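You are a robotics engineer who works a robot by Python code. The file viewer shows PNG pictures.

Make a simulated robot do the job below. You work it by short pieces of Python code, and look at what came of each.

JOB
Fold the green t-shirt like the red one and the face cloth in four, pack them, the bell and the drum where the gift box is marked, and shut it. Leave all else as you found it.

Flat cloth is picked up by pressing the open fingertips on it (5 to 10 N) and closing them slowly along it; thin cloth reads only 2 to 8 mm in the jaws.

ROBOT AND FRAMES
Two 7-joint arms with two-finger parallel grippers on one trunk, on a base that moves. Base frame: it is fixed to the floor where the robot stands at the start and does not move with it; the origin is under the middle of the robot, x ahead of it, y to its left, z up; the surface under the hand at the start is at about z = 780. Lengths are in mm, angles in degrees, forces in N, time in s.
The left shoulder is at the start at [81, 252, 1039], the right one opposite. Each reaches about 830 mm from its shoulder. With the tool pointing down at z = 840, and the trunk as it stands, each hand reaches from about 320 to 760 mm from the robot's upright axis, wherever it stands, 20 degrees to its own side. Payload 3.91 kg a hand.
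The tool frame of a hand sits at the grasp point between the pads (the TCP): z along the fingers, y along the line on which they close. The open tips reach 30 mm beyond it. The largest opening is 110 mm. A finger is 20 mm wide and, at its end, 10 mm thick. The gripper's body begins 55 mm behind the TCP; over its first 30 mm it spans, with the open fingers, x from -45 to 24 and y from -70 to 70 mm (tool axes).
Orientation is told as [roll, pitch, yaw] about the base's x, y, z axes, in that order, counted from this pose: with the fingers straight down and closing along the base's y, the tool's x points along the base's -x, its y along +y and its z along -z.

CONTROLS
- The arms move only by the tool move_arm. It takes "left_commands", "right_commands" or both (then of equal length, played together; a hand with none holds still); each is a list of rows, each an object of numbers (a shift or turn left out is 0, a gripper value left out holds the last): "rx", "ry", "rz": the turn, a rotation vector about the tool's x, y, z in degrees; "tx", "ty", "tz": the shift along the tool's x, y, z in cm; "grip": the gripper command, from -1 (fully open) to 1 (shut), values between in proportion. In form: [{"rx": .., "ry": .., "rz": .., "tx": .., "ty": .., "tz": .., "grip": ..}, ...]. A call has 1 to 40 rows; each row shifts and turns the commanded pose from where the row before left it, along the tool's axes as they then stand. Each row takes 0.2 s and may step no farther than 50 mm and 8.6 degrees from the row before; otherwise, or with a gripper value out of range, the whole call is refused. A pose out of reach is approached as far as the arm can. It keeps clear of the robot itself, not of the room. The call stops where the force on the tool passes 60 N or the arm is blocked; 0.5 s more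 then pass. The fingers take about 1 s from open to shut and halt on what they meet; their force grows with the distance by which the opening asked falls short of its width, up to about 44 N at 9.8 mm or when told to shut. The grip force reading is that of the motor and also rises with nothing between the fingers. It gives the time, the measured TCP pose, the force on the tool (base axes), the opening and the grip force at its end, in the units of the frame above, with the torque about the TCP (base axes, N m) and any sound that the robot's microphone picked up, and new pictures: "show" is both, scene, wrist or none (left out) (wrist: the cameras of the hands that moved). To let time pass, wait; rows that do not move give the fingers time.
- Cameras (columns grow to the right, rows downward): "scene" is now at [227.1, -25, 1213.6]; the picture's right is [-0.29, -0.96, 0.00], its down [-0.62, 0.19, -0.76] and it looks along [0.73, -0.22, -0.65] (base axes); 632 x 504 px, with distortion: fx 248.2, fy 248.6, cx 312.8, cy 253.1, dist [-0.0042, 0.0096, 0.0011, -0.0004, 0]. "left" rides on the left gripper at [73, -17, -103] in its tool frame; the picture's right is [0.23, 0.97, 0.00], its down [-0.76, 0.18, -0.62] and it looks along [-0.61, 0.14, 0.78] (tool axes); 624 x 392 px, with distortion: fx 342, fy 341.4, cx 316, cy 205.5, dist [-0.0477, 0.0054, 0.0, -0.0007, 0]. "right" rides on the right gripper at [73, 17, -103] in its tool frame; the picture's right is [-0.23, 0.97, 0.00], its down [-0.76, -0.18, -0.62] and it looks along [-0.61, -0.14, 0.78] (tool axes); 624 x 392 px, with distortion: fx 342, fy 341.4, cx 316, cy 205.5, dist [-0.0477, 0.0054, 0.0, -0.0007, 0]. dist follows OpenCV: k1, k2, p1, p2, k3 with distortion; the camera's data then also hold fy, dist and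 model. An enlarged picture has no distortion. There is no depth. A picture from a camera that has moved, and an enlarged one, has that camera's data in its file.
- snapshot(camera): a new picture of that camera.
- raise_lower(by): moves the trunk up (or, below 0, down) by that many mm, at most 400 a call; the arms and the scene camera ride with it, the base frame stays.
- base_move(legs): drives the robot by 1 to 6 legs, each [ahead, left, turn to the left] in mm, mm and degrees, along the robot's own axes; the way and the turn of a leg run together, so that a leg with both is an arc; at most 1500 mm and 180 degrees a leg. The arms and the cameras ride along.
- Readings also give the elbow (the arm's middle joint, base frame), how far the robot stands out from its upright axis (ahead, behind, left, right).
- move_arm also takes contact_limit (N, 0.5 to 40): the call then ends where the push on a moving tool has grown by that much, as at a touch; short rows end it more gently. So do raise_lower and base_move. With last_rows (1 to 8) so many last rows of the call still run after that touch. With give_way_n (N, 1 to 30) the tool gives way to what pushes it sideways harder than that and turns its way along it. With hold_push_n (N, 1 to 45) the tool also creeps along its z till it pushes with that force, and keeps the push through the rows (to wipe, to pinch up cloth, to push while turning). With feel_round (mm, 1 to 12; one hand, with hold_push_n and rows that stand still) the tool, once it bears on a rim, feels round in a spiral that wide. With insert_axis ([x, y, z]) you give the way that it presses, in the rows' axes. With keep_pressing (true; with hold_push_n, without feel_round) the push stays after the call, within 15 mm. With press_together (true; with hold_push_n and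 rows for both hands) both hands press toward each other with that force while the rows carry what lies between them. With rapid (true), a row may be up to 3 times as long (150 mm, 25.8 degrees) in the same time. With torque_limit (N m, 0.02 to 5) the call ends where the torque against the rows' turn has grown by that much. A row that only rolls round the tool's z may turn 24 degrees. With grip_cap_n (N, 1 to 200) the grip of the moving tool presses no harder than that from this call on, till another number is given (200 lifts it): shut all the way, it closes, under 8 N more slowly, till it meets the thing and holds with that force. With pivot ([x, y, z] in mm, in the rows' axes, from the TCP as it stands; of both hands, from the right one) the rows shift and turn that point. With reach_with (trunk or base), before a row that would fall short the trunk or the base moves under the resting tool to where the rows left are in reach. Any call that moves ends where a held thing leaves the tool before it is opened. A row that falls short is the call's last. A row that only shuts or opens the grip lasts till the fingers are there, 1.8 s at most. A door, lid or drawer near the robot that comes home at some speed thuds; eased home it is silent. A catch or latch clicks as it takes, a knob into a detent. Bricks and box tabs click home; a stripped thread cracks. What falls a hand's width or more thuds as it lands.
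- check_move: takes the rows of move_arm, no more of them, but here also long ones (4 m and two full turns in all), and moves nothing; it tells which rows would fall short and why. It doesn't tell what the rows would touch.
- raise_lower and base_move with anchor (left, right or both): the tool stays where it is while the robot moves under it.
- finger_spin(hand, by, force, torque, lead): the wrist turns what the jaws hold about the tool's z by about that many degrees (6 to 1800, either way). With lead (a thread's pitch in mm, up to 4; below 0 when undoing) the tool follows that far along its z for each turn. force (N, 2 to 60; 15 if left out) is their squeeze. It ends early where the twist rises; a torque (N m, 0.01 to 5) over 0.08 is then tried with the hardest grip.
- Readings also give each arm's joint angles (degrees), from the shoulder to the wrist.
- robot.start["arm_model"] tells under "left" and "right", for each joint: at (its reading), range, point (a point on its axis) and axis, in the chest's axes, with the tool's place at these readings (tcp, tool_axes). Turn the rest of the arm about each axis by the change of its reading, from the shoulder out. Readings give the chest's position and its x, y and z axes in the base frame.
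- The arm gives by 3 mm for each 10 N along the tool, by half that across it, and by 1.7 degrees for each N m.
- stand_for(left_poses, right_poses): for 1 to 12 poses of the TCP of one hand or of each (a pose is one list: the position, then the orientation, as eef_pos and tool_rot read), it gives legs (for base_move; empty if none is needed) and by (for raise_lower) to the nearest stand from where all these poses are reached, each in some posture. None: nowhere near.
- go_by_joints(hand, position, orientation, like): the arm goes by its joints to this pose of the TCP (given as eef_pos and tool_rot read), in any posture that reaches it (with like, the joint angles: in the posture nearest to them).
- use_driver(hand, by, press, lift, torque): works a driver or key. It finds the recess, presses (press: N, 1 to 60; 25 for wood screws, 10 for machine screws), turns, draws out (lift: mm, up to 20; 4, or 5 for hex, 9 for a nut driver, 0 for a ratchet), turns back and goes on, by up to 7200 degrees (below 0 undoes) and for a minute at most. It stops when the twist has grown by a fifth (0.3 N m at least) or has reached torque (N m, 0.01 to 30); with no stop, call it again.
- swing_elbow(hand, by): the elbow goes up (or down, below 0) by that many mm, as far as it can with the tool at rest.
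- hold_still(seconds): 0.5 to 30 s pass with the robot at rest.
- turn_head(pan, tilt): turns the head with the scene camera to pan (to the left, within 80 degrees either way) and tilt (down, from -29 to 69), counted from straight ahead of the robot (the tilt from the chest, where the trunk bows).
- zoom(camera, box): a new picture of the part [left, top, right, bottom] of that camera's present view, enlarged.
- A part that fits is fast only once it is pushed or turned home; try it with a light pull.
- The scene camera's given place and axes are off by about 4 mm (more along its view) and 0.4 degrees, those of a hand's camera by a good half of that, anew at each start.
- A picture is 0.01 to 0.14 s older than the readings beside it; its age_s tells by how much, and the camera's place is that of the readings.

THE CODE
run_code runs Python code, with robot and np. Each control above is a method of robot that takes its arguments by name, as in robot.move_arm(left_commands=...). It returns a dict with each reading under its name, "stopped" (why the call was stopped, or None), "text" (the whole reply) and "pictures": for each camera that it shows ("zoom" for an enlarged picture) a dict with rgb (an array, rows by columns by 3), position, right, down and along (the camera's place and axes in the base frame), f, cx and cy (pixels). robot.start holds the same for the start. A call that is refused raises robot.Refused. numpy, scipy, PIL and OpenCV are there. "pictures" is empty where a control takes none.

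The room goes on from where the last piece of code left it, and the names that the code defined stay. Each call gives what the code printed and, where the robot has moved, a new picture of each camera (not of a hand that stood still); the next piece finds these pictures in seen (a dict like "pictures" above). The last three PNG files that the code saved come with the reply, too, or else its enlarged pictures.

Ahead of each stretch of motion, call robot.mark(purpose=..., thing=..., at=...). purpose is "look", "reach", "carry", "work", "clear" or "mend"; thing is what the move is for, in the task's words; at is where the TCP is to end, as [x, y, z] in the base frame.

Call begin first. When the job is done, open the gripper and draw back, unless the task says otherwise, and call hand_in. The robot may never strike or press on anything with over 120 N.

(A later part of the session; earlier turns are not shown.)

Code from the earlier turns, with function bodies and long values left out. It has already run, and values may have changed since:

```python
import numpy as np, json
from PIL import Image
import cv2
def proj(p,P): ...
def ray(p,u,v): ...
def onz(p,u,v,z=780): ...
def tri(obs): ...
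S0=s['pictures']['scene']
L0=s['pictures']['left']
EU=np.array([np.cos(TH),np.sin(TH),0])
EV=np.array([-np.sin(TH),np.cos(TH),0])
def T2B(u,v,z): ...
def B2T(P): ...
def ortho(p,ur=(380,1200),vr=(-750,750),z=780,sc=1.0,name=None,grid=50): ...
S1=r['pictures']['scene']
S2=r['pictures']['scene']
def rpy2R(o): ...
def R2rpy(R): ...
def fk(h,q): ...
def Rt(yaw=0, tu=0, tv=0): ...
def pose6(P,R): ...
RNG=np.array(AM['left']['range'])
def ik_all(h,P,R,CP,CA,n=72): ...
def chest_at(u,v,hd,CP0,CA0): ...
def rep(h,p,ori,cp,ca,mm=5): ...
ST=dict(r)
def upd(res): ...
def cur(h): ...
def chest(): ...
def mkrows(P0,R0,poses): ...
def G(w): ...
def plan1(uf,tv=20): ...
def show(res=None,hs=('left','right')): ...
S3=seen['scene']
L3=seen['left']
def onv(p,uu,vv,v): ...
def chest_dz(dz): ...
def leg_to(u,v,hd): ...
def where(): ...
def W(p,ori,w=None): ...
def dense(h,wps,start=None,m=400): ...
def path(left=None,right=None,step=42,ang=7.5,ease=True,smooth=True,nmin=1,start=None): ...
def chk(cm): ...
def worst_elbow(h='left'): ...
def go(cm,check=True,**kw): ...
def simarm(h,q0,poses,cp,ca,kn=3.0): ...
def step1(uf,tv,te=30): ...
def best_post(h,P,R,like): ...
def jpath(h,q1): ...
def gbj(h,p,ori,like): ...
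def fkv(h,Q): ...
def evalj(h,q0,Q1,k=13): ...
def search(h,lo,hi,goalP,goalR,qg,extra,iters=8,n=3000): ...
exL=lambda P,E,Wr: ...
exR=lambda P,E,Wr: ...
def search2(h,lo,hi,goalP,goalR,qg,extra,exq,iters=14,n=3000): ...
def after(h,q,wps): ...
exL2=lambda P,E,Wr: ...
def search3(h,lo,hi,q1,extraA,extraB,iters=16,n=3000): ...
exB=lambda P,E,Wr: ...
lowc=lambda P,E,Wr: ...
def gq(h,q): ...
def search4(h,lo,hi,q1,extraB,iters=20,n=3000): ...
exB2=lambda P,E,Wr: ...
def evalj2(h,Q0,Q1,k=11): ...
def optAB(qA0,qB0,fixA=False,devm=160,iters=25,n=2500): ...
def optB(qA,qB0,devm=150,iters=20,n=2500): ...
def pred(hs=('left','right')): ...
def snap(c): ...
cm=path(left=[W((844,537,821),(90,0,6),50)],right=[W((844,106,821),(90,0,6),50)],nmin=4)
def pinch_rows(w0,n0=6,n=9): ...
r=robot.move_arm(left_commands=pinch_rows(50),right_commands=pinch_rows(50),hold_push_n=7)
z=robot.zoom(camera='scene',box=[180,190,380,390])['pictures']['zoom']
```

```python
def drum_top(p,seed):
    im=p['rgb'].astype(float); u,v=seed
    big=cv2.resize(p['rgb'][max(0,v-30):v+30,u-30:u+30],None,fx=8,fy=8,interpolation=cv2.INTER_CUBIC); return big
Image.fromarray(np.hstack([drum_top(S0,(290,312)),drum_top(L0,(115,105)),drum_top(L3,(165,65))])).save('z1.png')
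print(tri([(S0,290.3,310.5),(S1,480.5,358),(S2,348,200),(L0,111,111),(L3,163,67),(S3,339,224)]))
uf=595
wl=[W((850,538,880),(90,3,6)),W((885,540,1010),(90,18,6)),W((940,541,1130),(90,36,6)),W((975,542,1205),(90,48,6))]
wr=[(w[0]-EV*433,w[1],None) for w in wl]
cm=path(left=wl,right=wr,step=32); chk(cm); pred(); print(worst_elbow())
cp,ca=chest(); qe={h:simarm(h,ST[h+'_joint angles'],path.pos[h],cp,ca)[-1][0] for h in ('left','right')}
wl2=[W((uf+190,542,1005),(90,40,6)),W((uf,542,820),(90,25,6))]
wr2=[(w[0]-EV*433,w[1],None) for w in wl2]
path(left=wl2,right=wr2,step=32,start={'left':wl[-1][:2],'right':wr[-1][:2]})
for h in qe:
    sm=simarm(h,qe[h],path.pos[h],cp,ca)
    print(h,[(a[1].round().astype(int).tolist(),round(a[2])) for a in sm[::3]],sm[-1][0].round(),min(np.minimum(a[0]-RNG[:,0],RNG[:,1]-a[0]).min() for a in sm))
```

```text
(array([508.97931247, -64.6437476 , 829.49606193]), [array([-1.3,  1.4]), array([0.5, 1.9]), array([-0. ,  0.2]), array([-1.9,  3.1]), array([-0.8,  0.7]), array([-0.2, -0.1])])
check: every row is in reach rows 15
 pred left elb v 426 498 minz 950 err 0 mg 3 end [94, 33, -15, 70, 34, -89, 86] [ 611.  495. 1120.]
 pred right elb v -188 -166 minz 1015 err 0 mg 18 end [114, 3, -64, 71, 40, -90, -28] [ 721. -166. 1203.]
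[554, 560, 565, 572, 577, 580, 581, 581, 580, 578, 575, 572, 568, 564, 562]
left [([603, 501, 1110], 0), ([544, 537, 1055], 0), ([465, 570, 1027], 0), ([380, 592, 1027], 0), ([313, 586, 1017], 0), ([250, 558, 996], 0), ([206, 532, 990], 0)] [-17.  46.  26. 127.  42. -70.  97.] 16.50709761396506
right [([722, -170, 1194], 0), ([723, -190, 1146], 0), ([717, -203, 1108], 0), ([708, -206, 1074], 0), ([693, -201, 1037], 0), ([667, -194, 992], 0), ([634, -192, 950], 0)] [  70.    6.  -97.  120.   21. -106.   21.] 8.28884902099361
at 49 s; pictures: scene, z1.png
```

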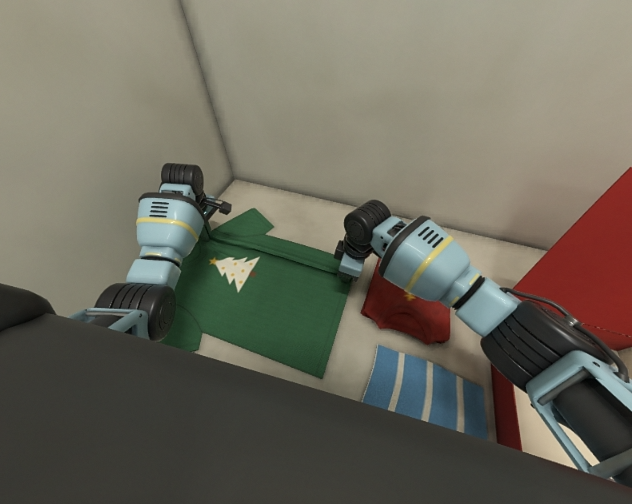

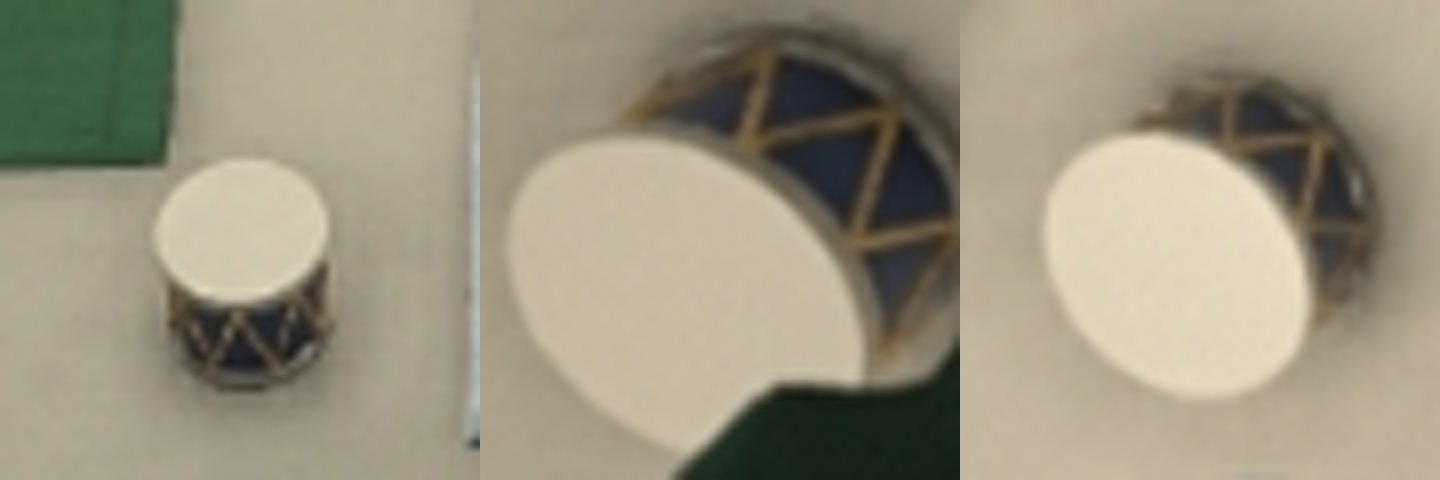

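```python
def liftlay(tv,vv,uf=595,tt=48,tm=40,te=25):
    wl=[W((850,538,880),(90,3,6+(tv-6)*.3)),W((885,(538+vv)/2,1010),(90,18,6+(tv-6)*.7)),W((940,vv,1130),(90,0.75*tt,tv)),W((975,vv,1205),(90,tt,tv))]
    wl2=[W((uf+190,vv,1005),(90,tm,tv)),W((uf,vv,820),(90,te,tv))]
    return wl,wl2
for tv,vv,tt,tm in ((6,540,48,40),(15,536,48,40),(15,536,55,50),(22,534,50,45)):
    wl,wl2=liftlay(tv,vv,tt=tt,tm=tm)
    path(left=wl,step=32); sm=simarm('left',ST['left_joint angles'],path.pos['left'],cp,ca); q=sm[-1][0]
    print(tv,vv,tt,tm,'lift end',q.round(),sm[-1][1].round(),'mg',min(np.minimum(a[0]-RNG[:,0],RNG[:,1]-a[0]).min() for a in sm).round())
    o=[x for x in ik_all('left',*wl[-1][:2],cp,ca,72) if x[0][5]<0 and x[0][1]<90]
    lowq=min(o,key=lambda x:x[1][2])
    path(left=wl2,step=32,start={'left':wl[-1][:2]})
    for qq in (q,lowq[0]):
        sm=simarm('left',qq,path.pos['left'],cp,ca)
        print('   ',qq.round(),[(a[1].round().astype(int).tolist()[1:],round(a[2])) for a in sm[::3]],sm[-1][0].round(),min(np.minimum(a[0]-RNG[:,0],RNG[:,1]-a[0]).min() for a in sm).round())
```

```text
6 540 48 40 lift end [ 94.  33. -15.  71.  34. -89.  86.] [ 611.  494. 1120.] mg 3.0
    [ 94.  33. -15.  71.  34. -89.  86.] [([501, 1109], 0), ([536, 1055], 0), ([570, 1027], 0), ([592, 1027], 0), ([587, 1017], 0), ([558, 996], 0), ([533, 990], 0)] [-17.  46.  26. 128.  42. -70.  98.] 16.0
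    [ 93.  19.   6.  71.  14. -96.  72.] [([443, 1092], 0), ([478, 1024], 0), ([517, 981], 0), ([544, 963], 0), ([552, 965], 0), ([537, 967], 0), ([519, 974], 0)] [-15.  42.  26. 128.  41. -72.  95.] 14.0
15 536 48 40 lift end [ 93.  31. -16.  75.  25. -90.  86.] [ 616.  484. 1110.] mg 3.0
    [ 93.  31. -16.  75.  25. -90.  86.] [([491, 1100], 0), ([523, 1045], 0), ([554, 1011], 0), ([575, 1001], 0), ([576, 997], 0), ([551, 984], 0), ([524, 977], 0)] [-15.  44.  21. 131.  27. -74. 103.] 13.0
    [ 91.  15.   8.  75.   1. -95.  68.] [([418, 1081], 0), ([450, 1012], 0), ([486, 962], 0), ([513, 937], 0), ([524, 935], 0), ([514, 941], 0), ([498, 952], 0)] [-12.  38.  22. 131.  26. -77.  96.] 13.0
15 536 55 50 lift end [ 88.  32. -14.  80.  25. -84.  87.] [ 605.  491. 1089.] mg 3.0
    [ 88.  32. -14.  80.  25. -84.  87.] [([497, 1079], 0), ([530, 1028], 0), ([558, 998], 0), ([567, 985], 0), ([560, 979], 0), ([539, 973], 0), ([519, 972], 0)] [-15.  43.  21. 131.  27. -74. 101.] 12.0
    [ 87.  18.   6.  80.   8. -89.  72.] [([435, 1059], 0), ([469, 995], 0), ([500, 952], 0), ([518, 933], 0), ([525, 938], 0), ([515, 946], 0), ([503, 956], 0)] [-13.  39.  22. 131.  27. -76.  97.] 12.0
22 534 50 45 lift end [ 90.  30. -15.  79.  17. -89.  85.] [ 616.  477. 1095.] mg 4.0
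    [ 90.  30. -15.  79.  17. -89.  85.] [([483, 1085], 0), ([513, 1028], 0), ([540, 990], 0), ([555, 972], 0), ([552, 966], 0), ([532, 960], 0), ([508, 959], 0)] [-13.  40.  17. 133.  16. -78. 103.] 11.0
    [ 89.  14.   6.  79.  -3. -91.  69.] [([415, 1065], 0), ([444, 997], 0), ([473, 946], 0), ([493, 918], 0), ([501, 915], 0), ([493, 923], 0), ([479, 935], 0)] [-10.  34.  19. 133.  15. -80.  96.] 11.0
at 49 s; pictures: none, as the robot has not moved
```

```python
def WP(p,ori,w=None,d=22):
    R=Rt(*ori); return (T2B(*p)-d*R[:,2],R,None if w is None else G(w))
def pp(h,d=22):
    P,R=cur(h); return B2T(P+d*R[:,2])
print(pp('left'),pp('right'))
wl=[WP((848,541,860),(90,3,9)),WP((888,541.5,990),(90,18,14)),WP((950,542,1115),(90,38,18)),WP((990,542,1188),(90,52,18))]
wr=[WP((849,109,860),(90,3,7)),WP((888,109,990),(90,18,8)),WP((950,109,1115),(90,38,10)),WP((990,109,1188),(90,52,10))]
cm=path(left=wl,right=wr,step=30); pred()
robot.mark(purpose="work",thing="green t-shirt: lift it by the fold line to turn it over",at=wl[-1][0].tolist())
r=go(cm); print(pp('left'),pp('right'))
```

```text
[843.52816802 540.29832642 791.01345781] [845.18551412 109.03060108 792.12081822]
 pred left elb v 425 495 minz 949 err 0 mg 3 end [89, 32, -16, 80, 23, -87, 88] [ 606.  490. 1093.]
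 pred right elb v -196 -176 minz 1015 err 0 mg 19 end [112, 6, -64, 78, 37, -87, -24] [ 724. -186. 1188.]
check: every row is in reach rows 16
t 53.1 stopped None
  >> left joints allow a turn about the tool's z of: [280.0, -140.0]
  >> right joints allow a turn about the tool's z of: [190.0, -170.0]
left T [ 975.3  534.5 1196. ] z [ 0.77  0.27 -0.57] y [-0.62  0.14 -0.77] w 3.7 gf 44.1 F [-0.3 -0.8 -0.7] elb [ 640.  417. 1070.] q [86, 17, 5, 80, 4, -90, 71]
right T [ 975.4  106.  1194.1] z [ 0.78  0.15 -0.61] y [-0.62  0.07 -0.78] w 3.9 gf 14.3 F [-0.8  1.3 -0.5] elb [ 723. -186. 1187.] q [111, 6, -65, 78, 38, -86, -24]
[ 992.31121534  540.51753037 1183.36156843] [ 992.48629334  109.3243189  1180.69731604]
at 53 s; pictures: scene, right, left
```

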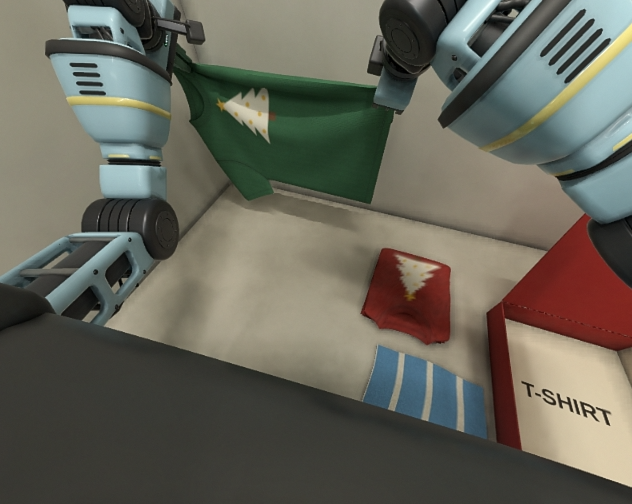

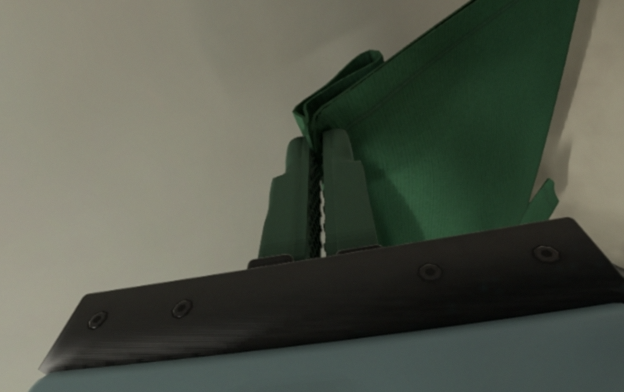

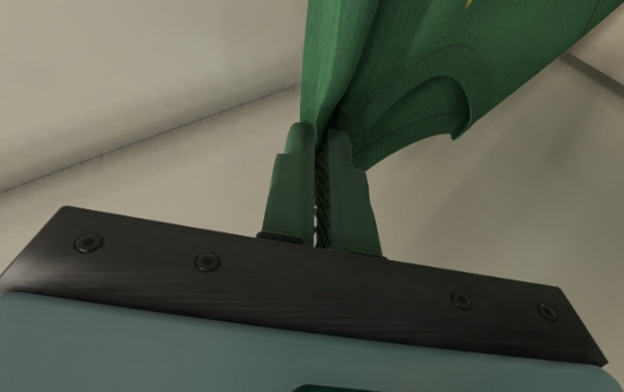

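```python
z=robot.zoom(camera='scene',box=[160,40,410,240])['pictures']['zoom']; Image.fromarray(z['rgb']).save('z1.png')
z2=robot.zoom(camera='scene',box=[205,150,305,230])['pictures']['zoom']; Image.fromarray(z2['rgb']).save('z2.png')
S5=seen['scene']; R6=seen['right']
X,e=tri([(S5,372,204),(R6,580,-10)]); 
X,e=tri([(S5,273,194),(R6,553,180)]); print(B2T(X),e)
def onu(p,uu,vv,u):
    d=ray(p,uu,vv); t=(u-p['position']@EU)/(d@EU); return B2T(p['position']+t*d)
for u in (990,1010): print(u,onu(S5,249,200,u).round(),onu(S5,273,194,u).round(),onu(S5,372,204,u).round(),onu(S5,270,180,u).round(),onu(S5,220,103,u).round())
```

```text
[992.95804093 384.12532235 880.06137561] [array([0.2, 0.3]), array([-0.7,  0.7])]
990 [990. 473. 836.] [990. 383. 884.] [990.  99. 930.] [990. 385. 932.] [ 990.  484. 1115.]
1010 [1010.  489.  816.] [1010.  395.  866.] [1010.  100.  913.] [1010.  398.  915.] [1010.  500. 1106.]
at 55 s; pictures: z1.png, z2.png
```

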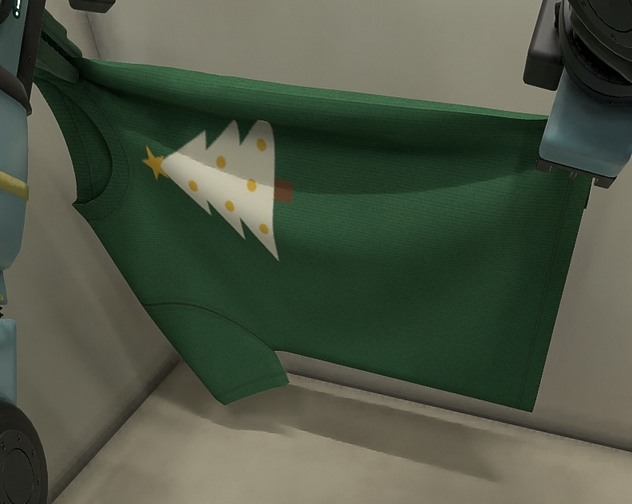

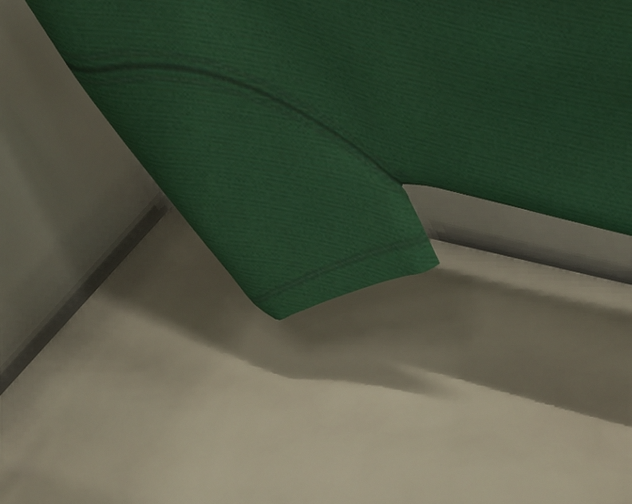

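```python
wl=[WP((975,542,1137),(90,50,18)),WP((915,542,1100),(90,48,18)),WP((800,542,995),(90,43,18))]
wr=[WP((975,109,1137),(90,50,10)),WP((915,109,1100),(90,47,10)),WP((800,109,995),(90,40,8))]
cm=path(left=wl,right=wr,step=24); pred()
robot.mark(purpose="work",thing="green t-shirt: lay it face down with the first side folded in",at=T2B(595,536,815).tolist())
r=go(cm); print(pp('left'),pp('right'),ST['stands out'])
```

```text
pred left elb v 426 533 minz 955 err 0 mg 19 end [36, 43, 7, 122, 28, -91, 97] [415. 533. 957.]
 pred right elb v -214 -188 minz 1077 err 0 mg 11 end [92, 11, -77, 114, 33, -104, 3] [ 708. -214. 1077.]
check: every row is in reach rows 13
t 58.2 stopped None
  >> left joints allow a turn about the tool's z of: [300.0, -130.0]
  >> right joints allow a turn about the tool's z of: [160.0, -220.0]
left T [ 784.1  535.3 1011. ] z [ 0.67  0.28 -0.69] y [-0.73  0.11 -0.67] w 3.6 gf 43.8 F [-1.2 -0.9 -0.4] elb [482. 417. 898.] q [44, 17, 21, 122, 11, -101, 70]
right T [ 786.1  107.9 1013.1] z [ 0.65  0.13 -0.75] y [-0.76  0.05 -0.65] w 3.9 gf 13.5 F [0.6 0.5 0.4] elb [ 706. -209. 1067.] q [91, 10, -75, 114, 32, -105, 1]
[798.86635832 541.45203533 995.86470376] [800.33141777 110.71110372 996.53142622] [536.0, 280.0, 487.0, 350.0]
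at 58 s; pictures: scene, right, left
```

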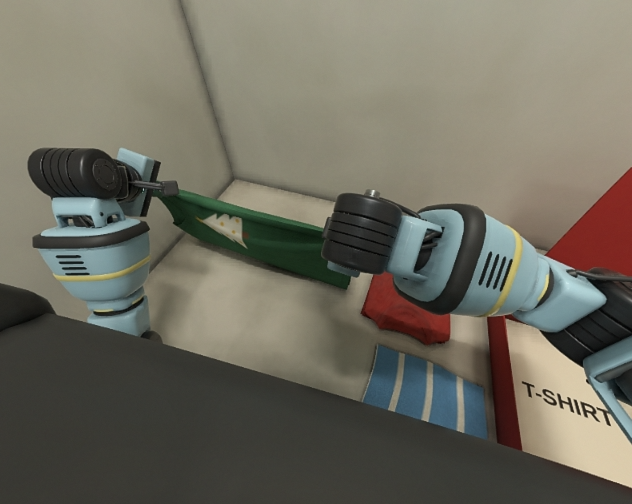

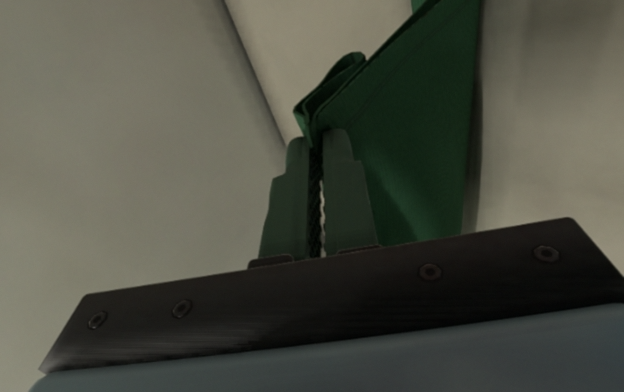

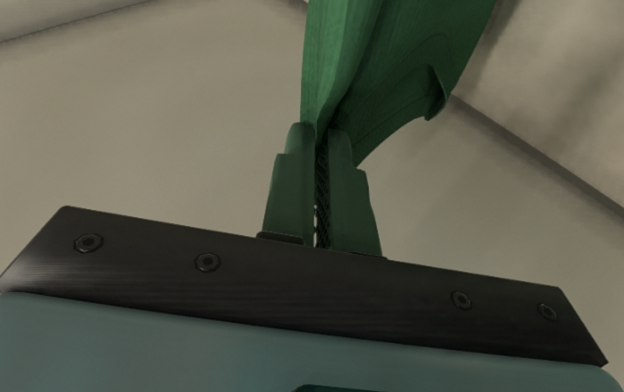

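```python
wl=[WP((705,542,905),(90,36,18)),WP((625,542,822),(90,26,16)),WP((600,542,797),(90,22,15))]
wr=[WP((705,108.5,905),(90,32,5)),WP((625,108.5,822),(90,22,1)),WP((600,108.5,797),(90,18,0))]
cm=path(left=wl,right=wr,step=24); pred()
r=go(cm); print(pp('left'),pp('right'),ST['stands out'])
```

```text
pred left elb v 428 479 minz 888 err 0 mg 12 end [-9, 34, 23, 131, 26, -82, 91] [218. 479. 933.]
 pred right elb v -209 -175 minz 974 err 0 mg 7 end [75, 4, -98, 116, 36, -106, 24] [ 653. -175.  974.]
check: every row is in reach rows 13
t 62.0 stopped None
  >> left joints allow a turn about the tool's z of: [310.0, -70.0]
  >> right joints allow a turn about the tool's z of: [170.0, -200.0]
left T [592.1 537.2 818.4] z [ 0.37  0.25 -0.89] y [-0.93  0.05 -0.37] w 3.6 gf 43.9 F [ 0.6 -0.9  2.7] elb [276. 354. 861.] q [6, 8, 34, 131, 15, -94, 62]
right T [595.1 109.2 817.6] z [ 0.31 -0.   -0.95] y [-0.95  0.   -0.31] w 3.7 gf 12.6 F [-0.1  1.2  0.6] elb [ 659. -173.  985.] q [77, 3, -99, 116, 37, -104, 25]
[600.19793768 542.74589237 798.71163845] [601.93573246 109.13642109 796.68868575] [401.0, 280.0, 504.0, 315.0]
at 62 s; pictures: scene, right, left
```

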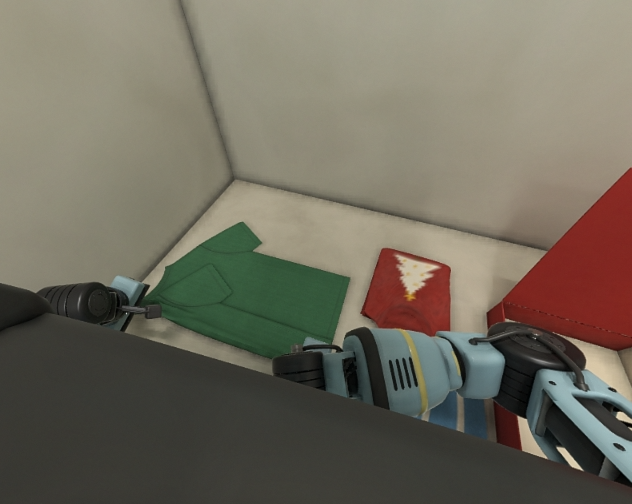

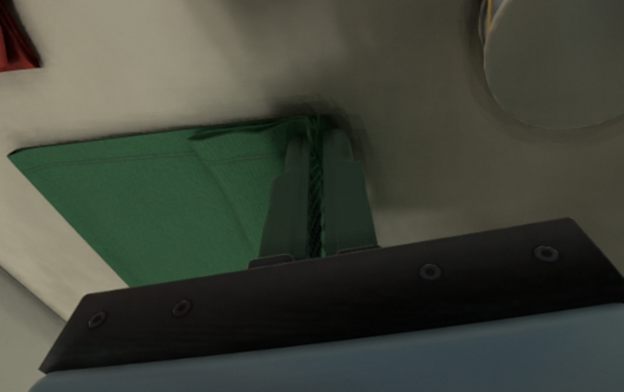

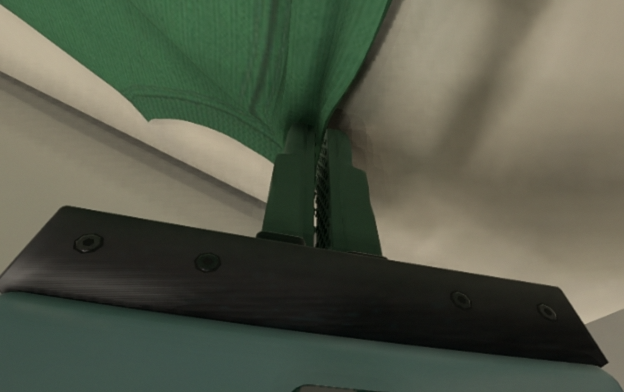

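```python
z=robot.zoom(camera='scene',box=[130,200,370,390])['pictures']['zoom']; Image.fromarray(z['rgb']).save('z1.png')
ortho(z,ur=(540,1040),vr=(40,640),sc=1.8,z=783,name='o1.png',grid=25);
```

```text
at 62 s; pictures: z1.png, o1.png
```

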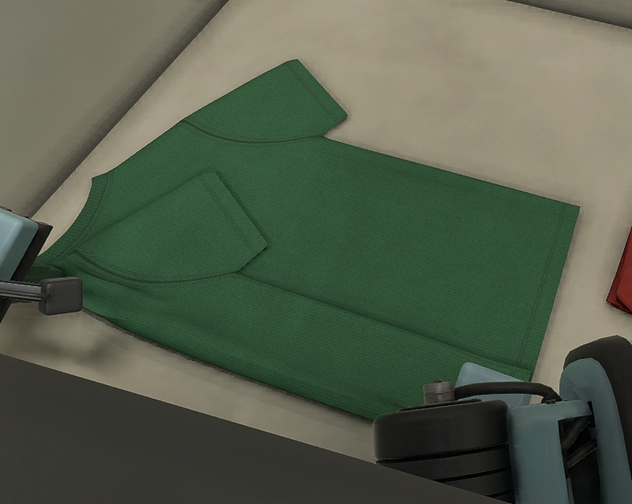

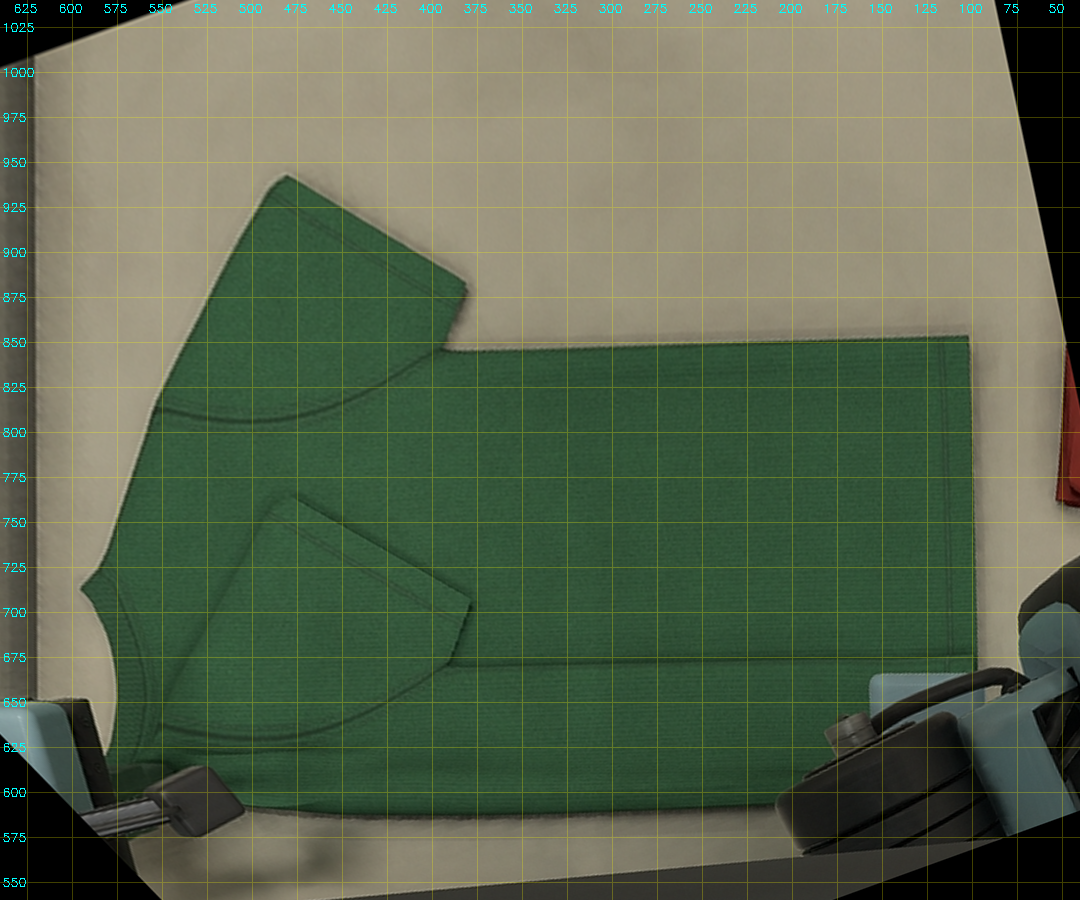

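```python
def cat(*cms):
    out={}
    for k in cms[0]: out[k]=sum([c[k] for c in cms],[])
    return out
def seq(parts):
    # parts: list of dict(left=[..],right=[..],**kw), chained
    st={h:cur(h) for h in ('left','right')}; cms=[]; pos={}
    for p in parts:
        cms.append(path(start=st,**p))
        for h in path.pos: st[h]=path.pos[h][-1]; pos.setdefault(h,[]).extend(path.pos[h])
    path.pos=pos
    return cat(*cms)
cm=seq([dict(left=[WP((598,542,801),(90,22,15),18)],right=[WP((599,109,799),(90,18,0),18)],nmin=3,ease=False),
        dict(left=[WP((585,542,808),(90,22,15),18)],right=[WP((586,109,808),(90,18,0),18)],nmin=2,ease=False)])
robot.mark(purpose="clear",thing="green t-shirt",at=T2B(585,537,870).tolist())
cm2=seq([dict(left=[WP((598,542,801),(90,22,15),18)],right=[WP((599,109,799),(90,18,0),18)],nmin=3,ease=False),
        dict(left=[WP((585,542,808),(90,22,15),18)],right=[WP((586,109,808),(90,18,0),18)],nmin=2,ease=False),
        dict(left=[WP((590,535,860),(90,20,15),18)],right=[WP((595,110,860),(90,16,0),18)],nmin=2,ease=False)])
r=go(cm2)
robot.mark(purpose="reach",thing="green t-shirt: far sleeve and hem corner",at=T2B(907,473,812).tolist())
cm=path(left=[WP((760,500,875),(90,10,12),40),WP((905,473,822),(90,0,10),40)],right=[WP((720,112,870),(90,8,3),40),WP((826,116,822),(90,0,6),40)]); pred()
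r=go(cm)
```

```text
check: every row is in reach rows 7
t 64.0 stopped None
  >> left joints allow a turn about the tool's z of: [300.0, -100.0]
  >> right joints allow a turn about the tool's z of: [150.0, -220.0]
left T [581.7 528.8 877.9] z [ 0.34  0.25 -0.91] y [-0.94  0.04 -0.34] w 17.7 gf 0.0 F [ 0.7 -0.  -0.5] elb [294. 379. 862.] q [9, 12, 35, 139, 17, -108, 65]
right T [585.  110.8 879.6] z [ 0.27  0.01 -0.96] y [-0.96 -0.   -0.27] w 17.5 gf 0.0 F [ 0.5  0.2 -0.2] elb [ 700. -150. 1068.] q [93, 0, -101, 121, 56, -100, 36]
 pred left elb v 406 542 minz 868 err 0 mg 2 end [75, 26, -36, 56, 34, -97, 95] [ 597.  450. 1018.]
 pred right elb v -209 -160 minz 1041 err 0 mg 15 end [86, 6, -78, 74, 65, -85, -20] [ 694. -185. 1041.]
check: every row is in reach rows 10
t 66.6 stopped None
  >> left joints allow a turn about the tool's z of: [270.0, -110.0]
  >> right joints allow a turn about the tool's z of: [220.0, -150.0]
left T [906.  471.6 842.4] z [ 0.    0.18 -0.98] y [-1.    0.01 -0.  ] w 39.9 gf 0.2 F [ 0.5  0.  -0.1] elb [600. 419. 998.] q [72, 19, -19, 56, 17, -101, 87]
right T [824.7 111.  844.2] z [-0.    0.1  -0.99] y [-1.    0.01  0.  ] w 39.8 gf 0.1 F [ 0.3 -0.3  0.5] elb [ 705. -189. 1070.] q [93, 7, -88, 74, 74, -79, -17]
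at 67 s; pictures: scene, right, left
```

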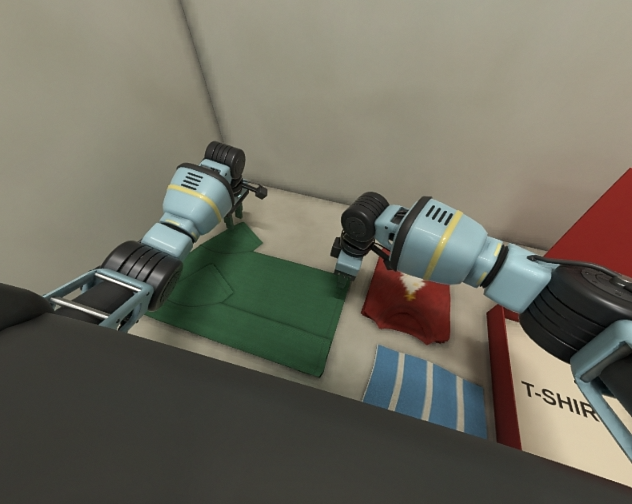

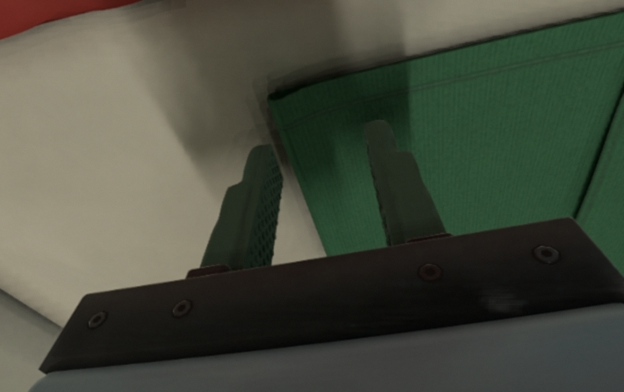

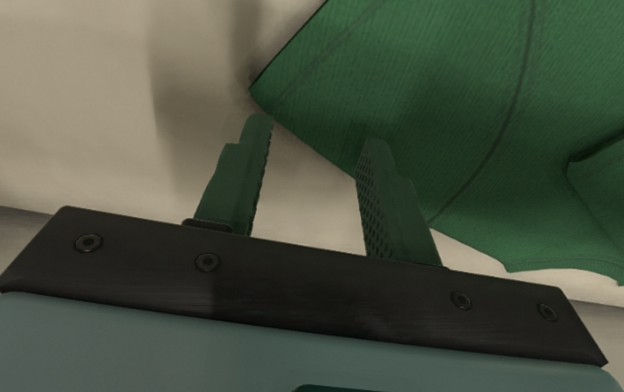

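```python
def fixcam(p,h):
    # hand camera offset found from the fingertips (right camera only)
    p=dict(p)
    if h=='right': p['position']=p['position']-2.3*p['right']-1.8*p['down']
    return p
def fingers_on(im,h,p,w,ur,vr,sc):
    pass
L7=seen['left']; R7=fixcam(seen['right'],'right')
a=ortho(L7,ur=(700,980),vr=(400,620),sc=2.5,z=782,grid=20)
b=ortho(R7,ur=(640,920),vr=(40,220),sc=2.5,z=782,grid=20)
Image.fromarray(np.hstack([a,b])).save('o1.png')
z=robot.zoom(camera='scene',box=[130,200,370,390])['pictures']['zoom']
ortho(z,ur=(540,1040),vr=(40,640),sc=1.6,z=783,name='o2.png',grid=25);
```

```text
at 67 s; pictures: o1.png, o2.png
```

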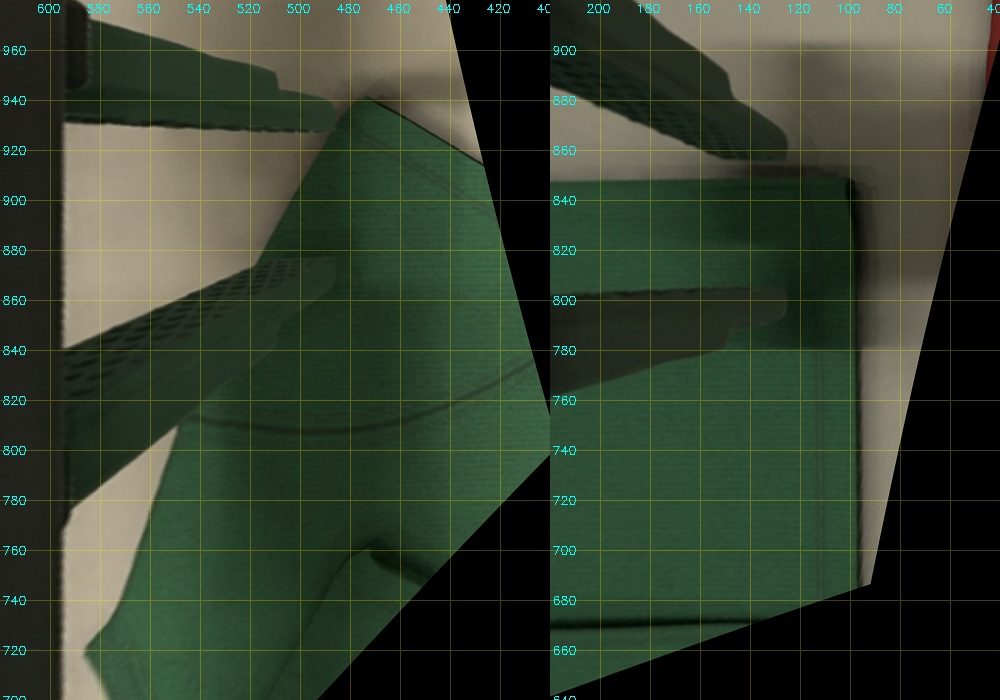

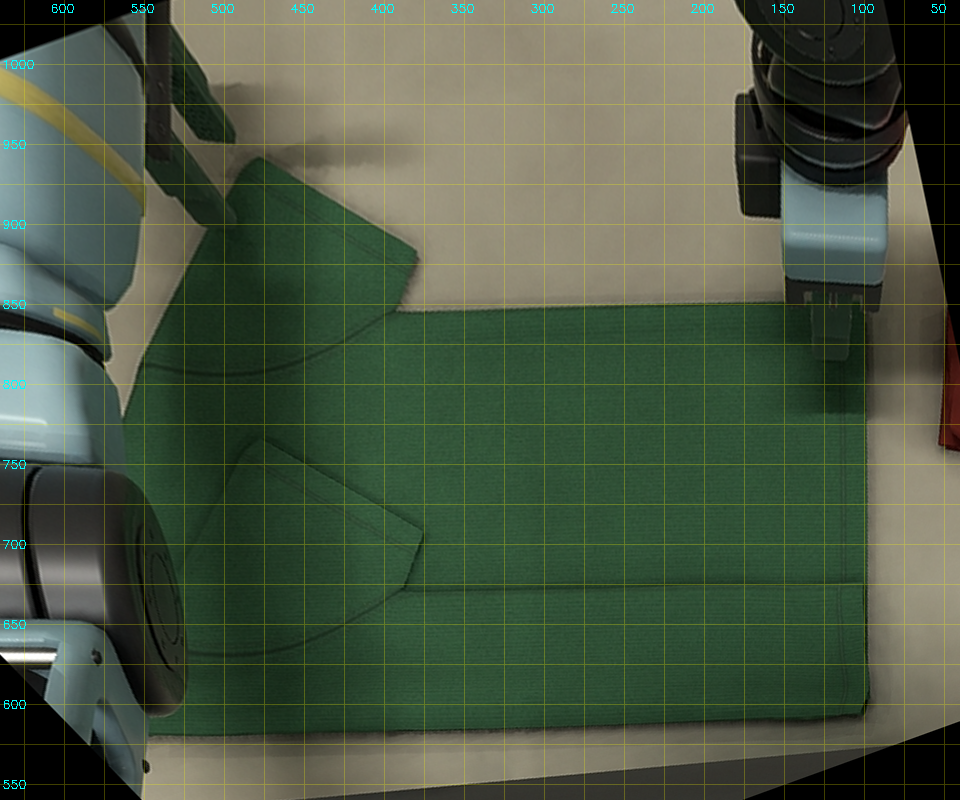

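```python
cm=path(left=[WP((908,468,796),(90,0,9),40)],right=[WP((822,114,796),(90,0,6),40)],nmin=3,ease=False)
r=go(cm)
def pinch_rows(w0,n0=2,n=8,sh=0.0): return [dict(grip=G(w0))]*n0+[dict(grip=G(w0*(1-(i+1)/n)),ty=sh/10/n) for i in range(n)]+[dict(grip=1.0)]*2
robot.mark(purpose="work",thing="green t-shirt: pinch sleeve and hem corner",at=T2B(890,465,812).tolist())
r=robot.move_arm(left_commands=pinch_rows(40,sh=17),right_commands=pinch_rows(40,sh=17),hold_push_n=7); show(r); print(pp('left'),pp('right'))
z=robot.zoom(camera='right',box=[250,90,380,172])['pictures']['zoom']; Image.fromarray(z['rgb']).save('z1.png')
z=robot.zoom(camera='left',box=[250,70,400,165])['pictures']['zoom']; Image.fromarray(z['rgb']).save('z2.png')
z=robot.zoom(camera='scene',box=[130,200,370,390])['pictures']['zoom']
ortho(z,ur=(540,1040),vr=(40,640),sc=1.6,z=783,name='o2.png',grid=25);
```

```text
check: every row is in reach rows 3
t 67.6 stopped None
  >> left joints allow a turn about the tool's z of: [270.0, -110.0]
  >> right joints allow a turn about the tool's z of: [220.0, -150.0]
left T [908.1 464.6 820.3] z [-0.    0.15 -0.99] y [-1. -0.  0.] w 39.9 gf 0.0 F [-0.1  0.4  0.2] elb [599. 412. 996.] q [71, 18, -18, 52, 17, -97, 87]
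right T [823.7 111.6 819.3] z [ 0.01  0.1  -0.99] y [-1.   -0.   -0.01] w 39.8 gf 0.2 F [ 0.2  0.4 -0.1] elb [ 701. -188. 1060.] q [90, 6, -89, 72, 72, -76, -19]
t 70.1 stopped None
  >> left_mean force: [1.35, -0.41, 6.92]
  >> right_mean force: [1.67, -0.03, 7.54]
  >> left joints allow a turn about the tool's z of: [280.0, -110.0]
  >> right joints allow a turn about the tool's z of: [220.0, -160.0]
left T [892.2 464.  813.7] z [ 0.01  0.15 -0.99] y [-1.   -0.01 -0.01] w 2.7 gf 44.1 F [ 2.5 -0.4  7.4] elb [585. 419. 978.] q [67, 19, -17, 58, 17, -99, 88]
right T [807.8 112.8 813. ] z [ 0.01  0.11 -0.99] y [-1.   -0.   -0.01] w 3.1 gf 43.7 F [1.5 1.5 7.2] elb [ 698. -194. 1054.] q [89, 7, -89, 76, 70, -76, -16]
[892.42560657 467.45444533 791.9660747 ] [808.02015913 115.24563875 791.13405797]
at 70 s; pictures: scene, right, left, z1.png, z2.png, o2.png
```

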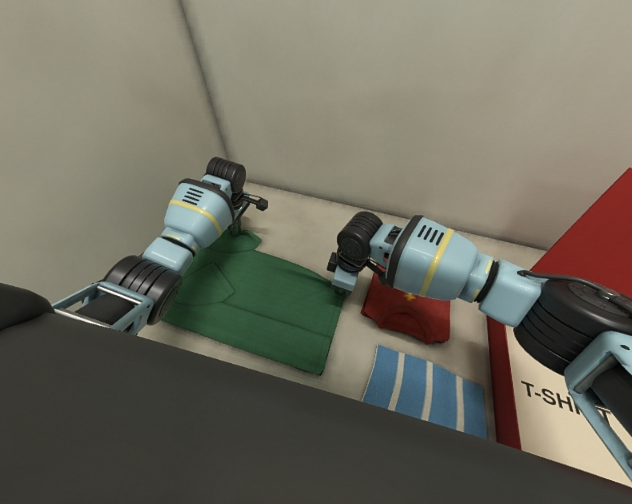

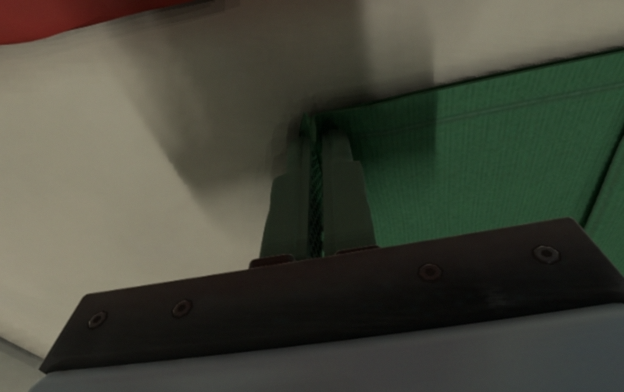

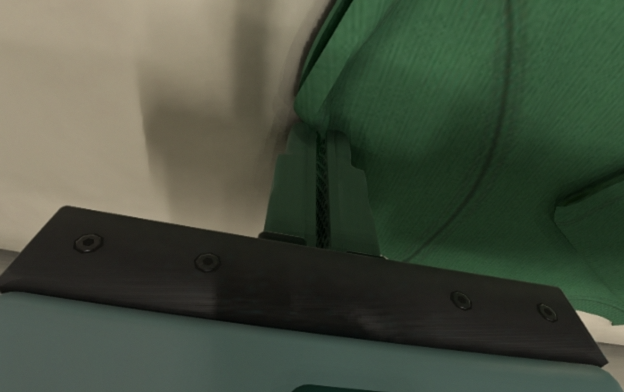

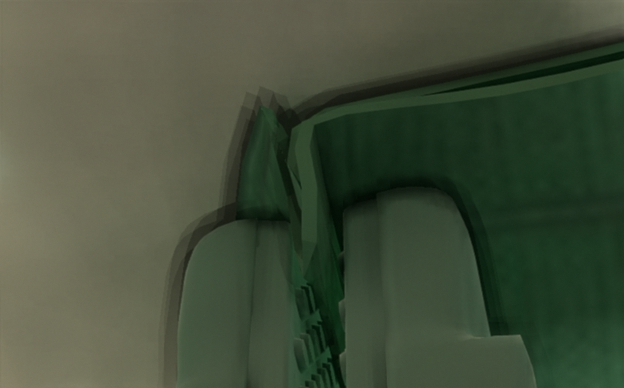

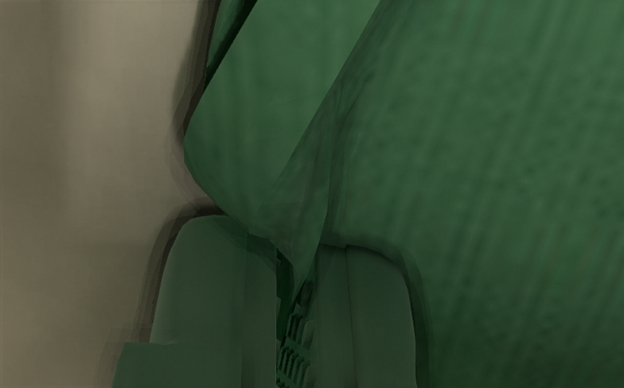

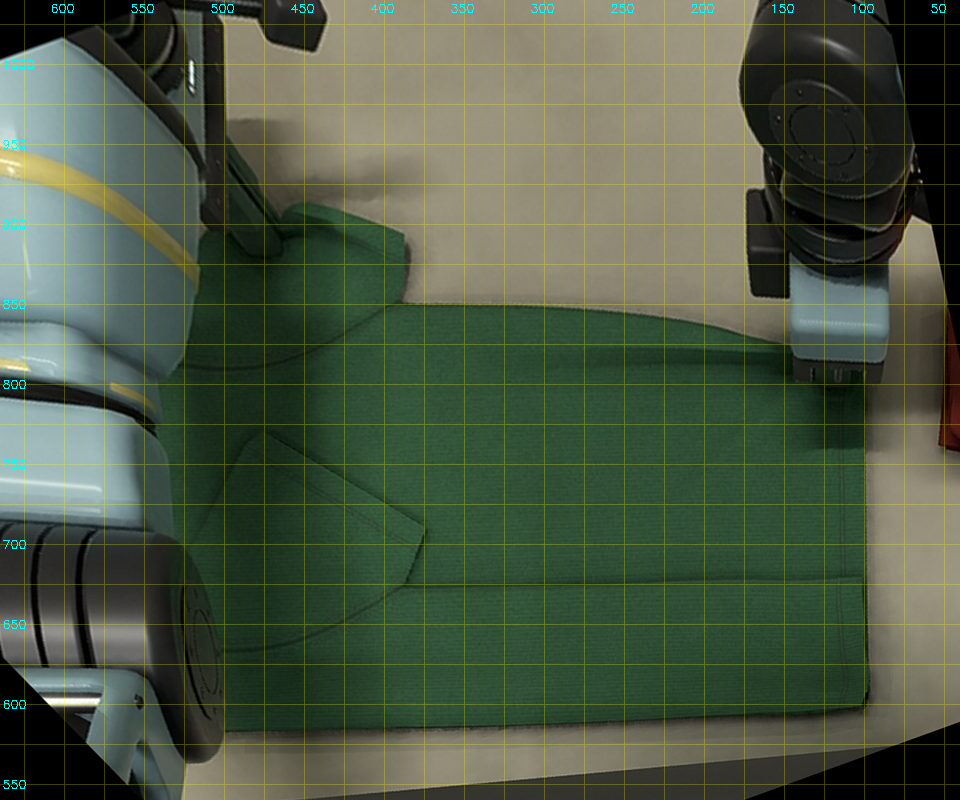

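```python
Ls=[(886,468,806),(868,468,842),(825,468,880),(768,468,893),(715,468,872),(676,468,830),(659,468,801)]
Rs=[(805,115.5,794),(803,115.5,806),(793,115.5,818),(777,115.5,824),(762,115.5,818),(752,115.5,807),(746,115.5,798)]
tl=[2,8,18,28,36,41,42]
wl=[WP(p,(90,t,9),d=30) for p,t in zip(Ls,tl)]; wr=[WP(p,(90,t,5),d=30) for p,t in zip(Rs,tl)]
cm=path(left=wl,right=wr,step=24,ang=5); pred()
robot.mark(purpose="work",thing="green t-shirt: fold the second side in",at=wl[-1][0].tolist())
r=go(cm); print(pp('left',30),pp('right',30))
z=robot.zoom(camera='scene',box=[130,200,370,390])['pictures']['zoom']
ortho(z,ur=(540,1040),vr=(40,640),sc=1.6,z=786,name='o2.png',grid=25);
```

```text
pred left elb v 423 557 minz 955 err 0 mg 8 end [-13, 40, 9, 134, 16, -58, 112] [212. 506. 959.]
 pred right elb v -211 -193 minz 930 err 0 mg 18 end [63, 9, -84, 107, -1, -97, 0] [ 611. -209.  930.]
check: every row is in reach rows 16
t 73.8 stopped None
  >> left joints allow a turn about the tool's z of: [340.0, -60.0]
  >> right joints allow a turn about the tool's z of: [210.0, -130.0]
left T [638.4 464.3 820.3] z [ 0.66  0.14 -0.74] y [-0.75  0.06 -0.66] w 2.3 gf 44.0 F [-0.1 -0.1  0.2] elb [213. 411. 896.] q [-7, 21, 17, 134, 20, -65, 88]
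right T [726.8 112.4 816.6] z [ 0.66  0.08 -0.75] y [-0.75  0.02 -0.66] w 3.1 gf 44.3 F [0.1 0.  0.4] elb [ 691. -189. 1037.] q [88, 6, -109, 107, 20, -92, 26]
[658.13145323 468.67984896 798.14114511] [746.65059908 114.86842318 794.23217567]
at 74 s; pictures: scene, right, left, o2.png
```

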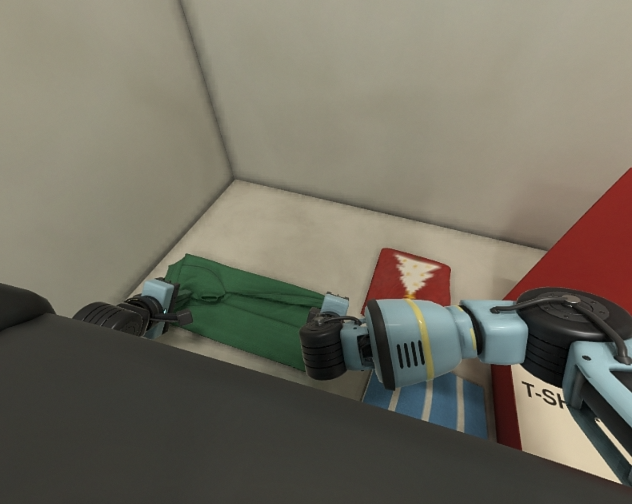

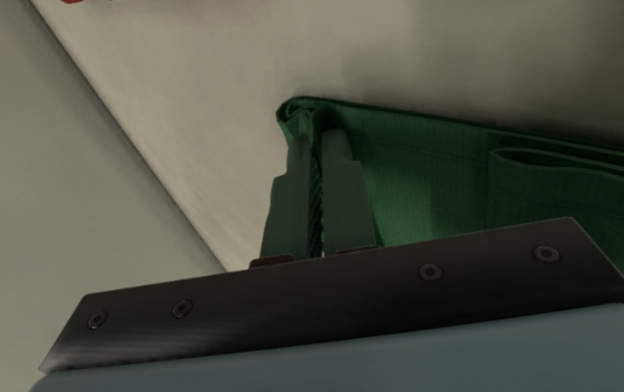

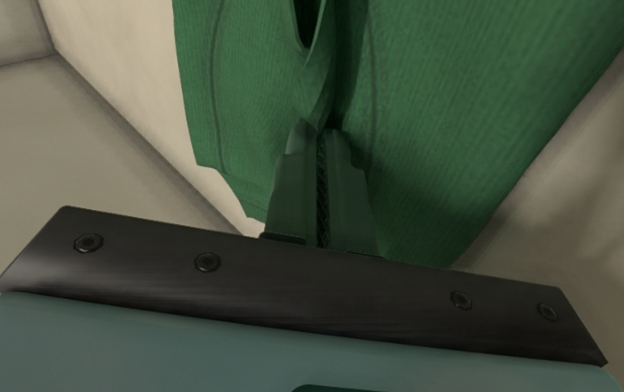

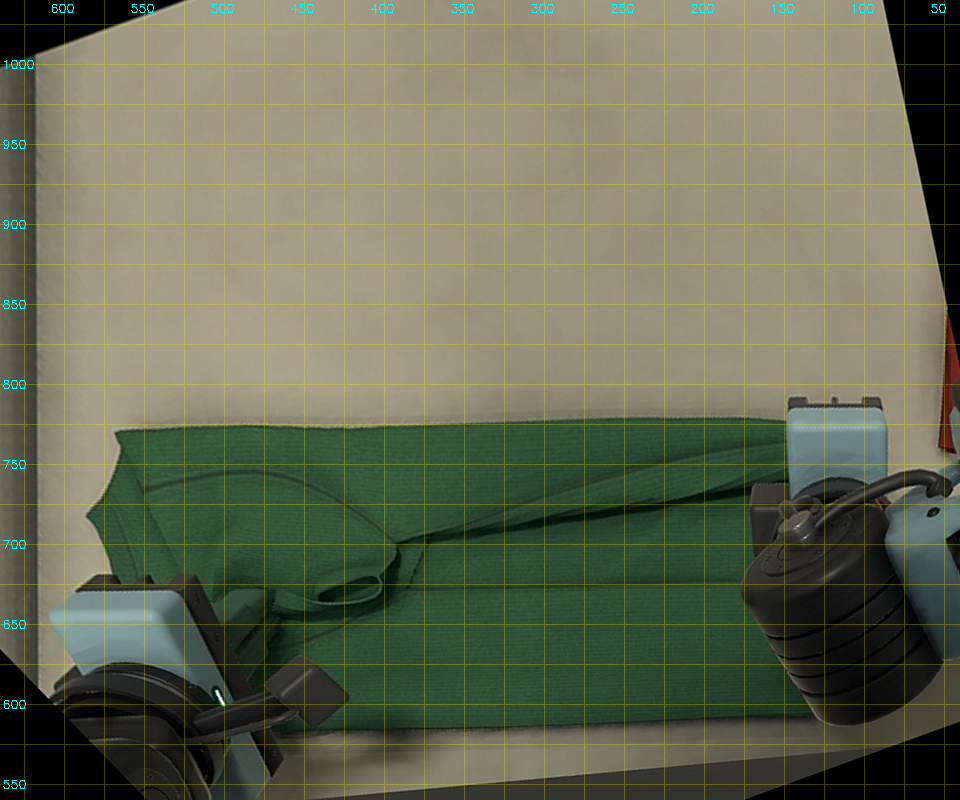

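```python
cm=seq([dict(left=[WP((656,468,806),(90,42,9),24,d=30)],right=[WP((745,115,802),(90,42,5),24,d=30)],nmin=3,ease=False),
        dict(left=[WP((628,468,807),(90,30,9),24,d=30),WP((604,468,809),(90,18,9),24,d=30),WP((600,466,860),(90,12,9),24,d=30)],
             right=[WP((718,115,802),(90,35,5),24,d=30),WP((697,115,803),(90,26,5),24,d=30),WP((695,112,860),(90,18,5),24,d=30)],step=16,ang=6)])
pred()
robot.mark(purpose="clear",thing="green t-shirt",at=T2B(595,462,890).tolist())
r=go(cm)
z=robot.zoom(camera='scene',box=[130,200,370,390])['pictures']['zoom']
ortho(z,ur=(540,840),vr=(40,640),sc=1.8,z=786,name='o2.png',grid=25);
```

```text
pred left elb v 421 569 minz 904 err 0 mg 3 end [2, 55, 11, 141, 45, -101, 119] [288. 569. 997.]
 pred right elb v -207 -195 minz 944 err 0 mg 8 end [74, 8, -77, 114, 37, -107, 5] [ 658. -201.  981.]
check: every row is in reach rows 13
t 77.1 stopped None
  >> left joints allow a turn about the tool's z of: [310.0, -70.0]
  >> right joints allow a turn about the tool's z of: [180.0, -210.0]
left T [591.8 463.2 889.3] z [ 0.21  0.16 -0.97] y [-0.98  0.02 -0.21] w 24.3 gf 0.0 F [0.2 0.1 0. ] elb [287. 520. 942.] q [6, 42, 14, 142, 38, -111, 108]
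right T [684.4 109.9 891. ] z [ 0.31  0.08 -0.95] y [-0.95  0.01 -0.31] w 24.1 gf 0.1 F [-0.4  0.8 -0.1] elb [ 706. -203. 1068.] q [92, 9, -93, 115, 51, -95, 19]
at 77 s; pictures: scene, right, left, o2.png
```

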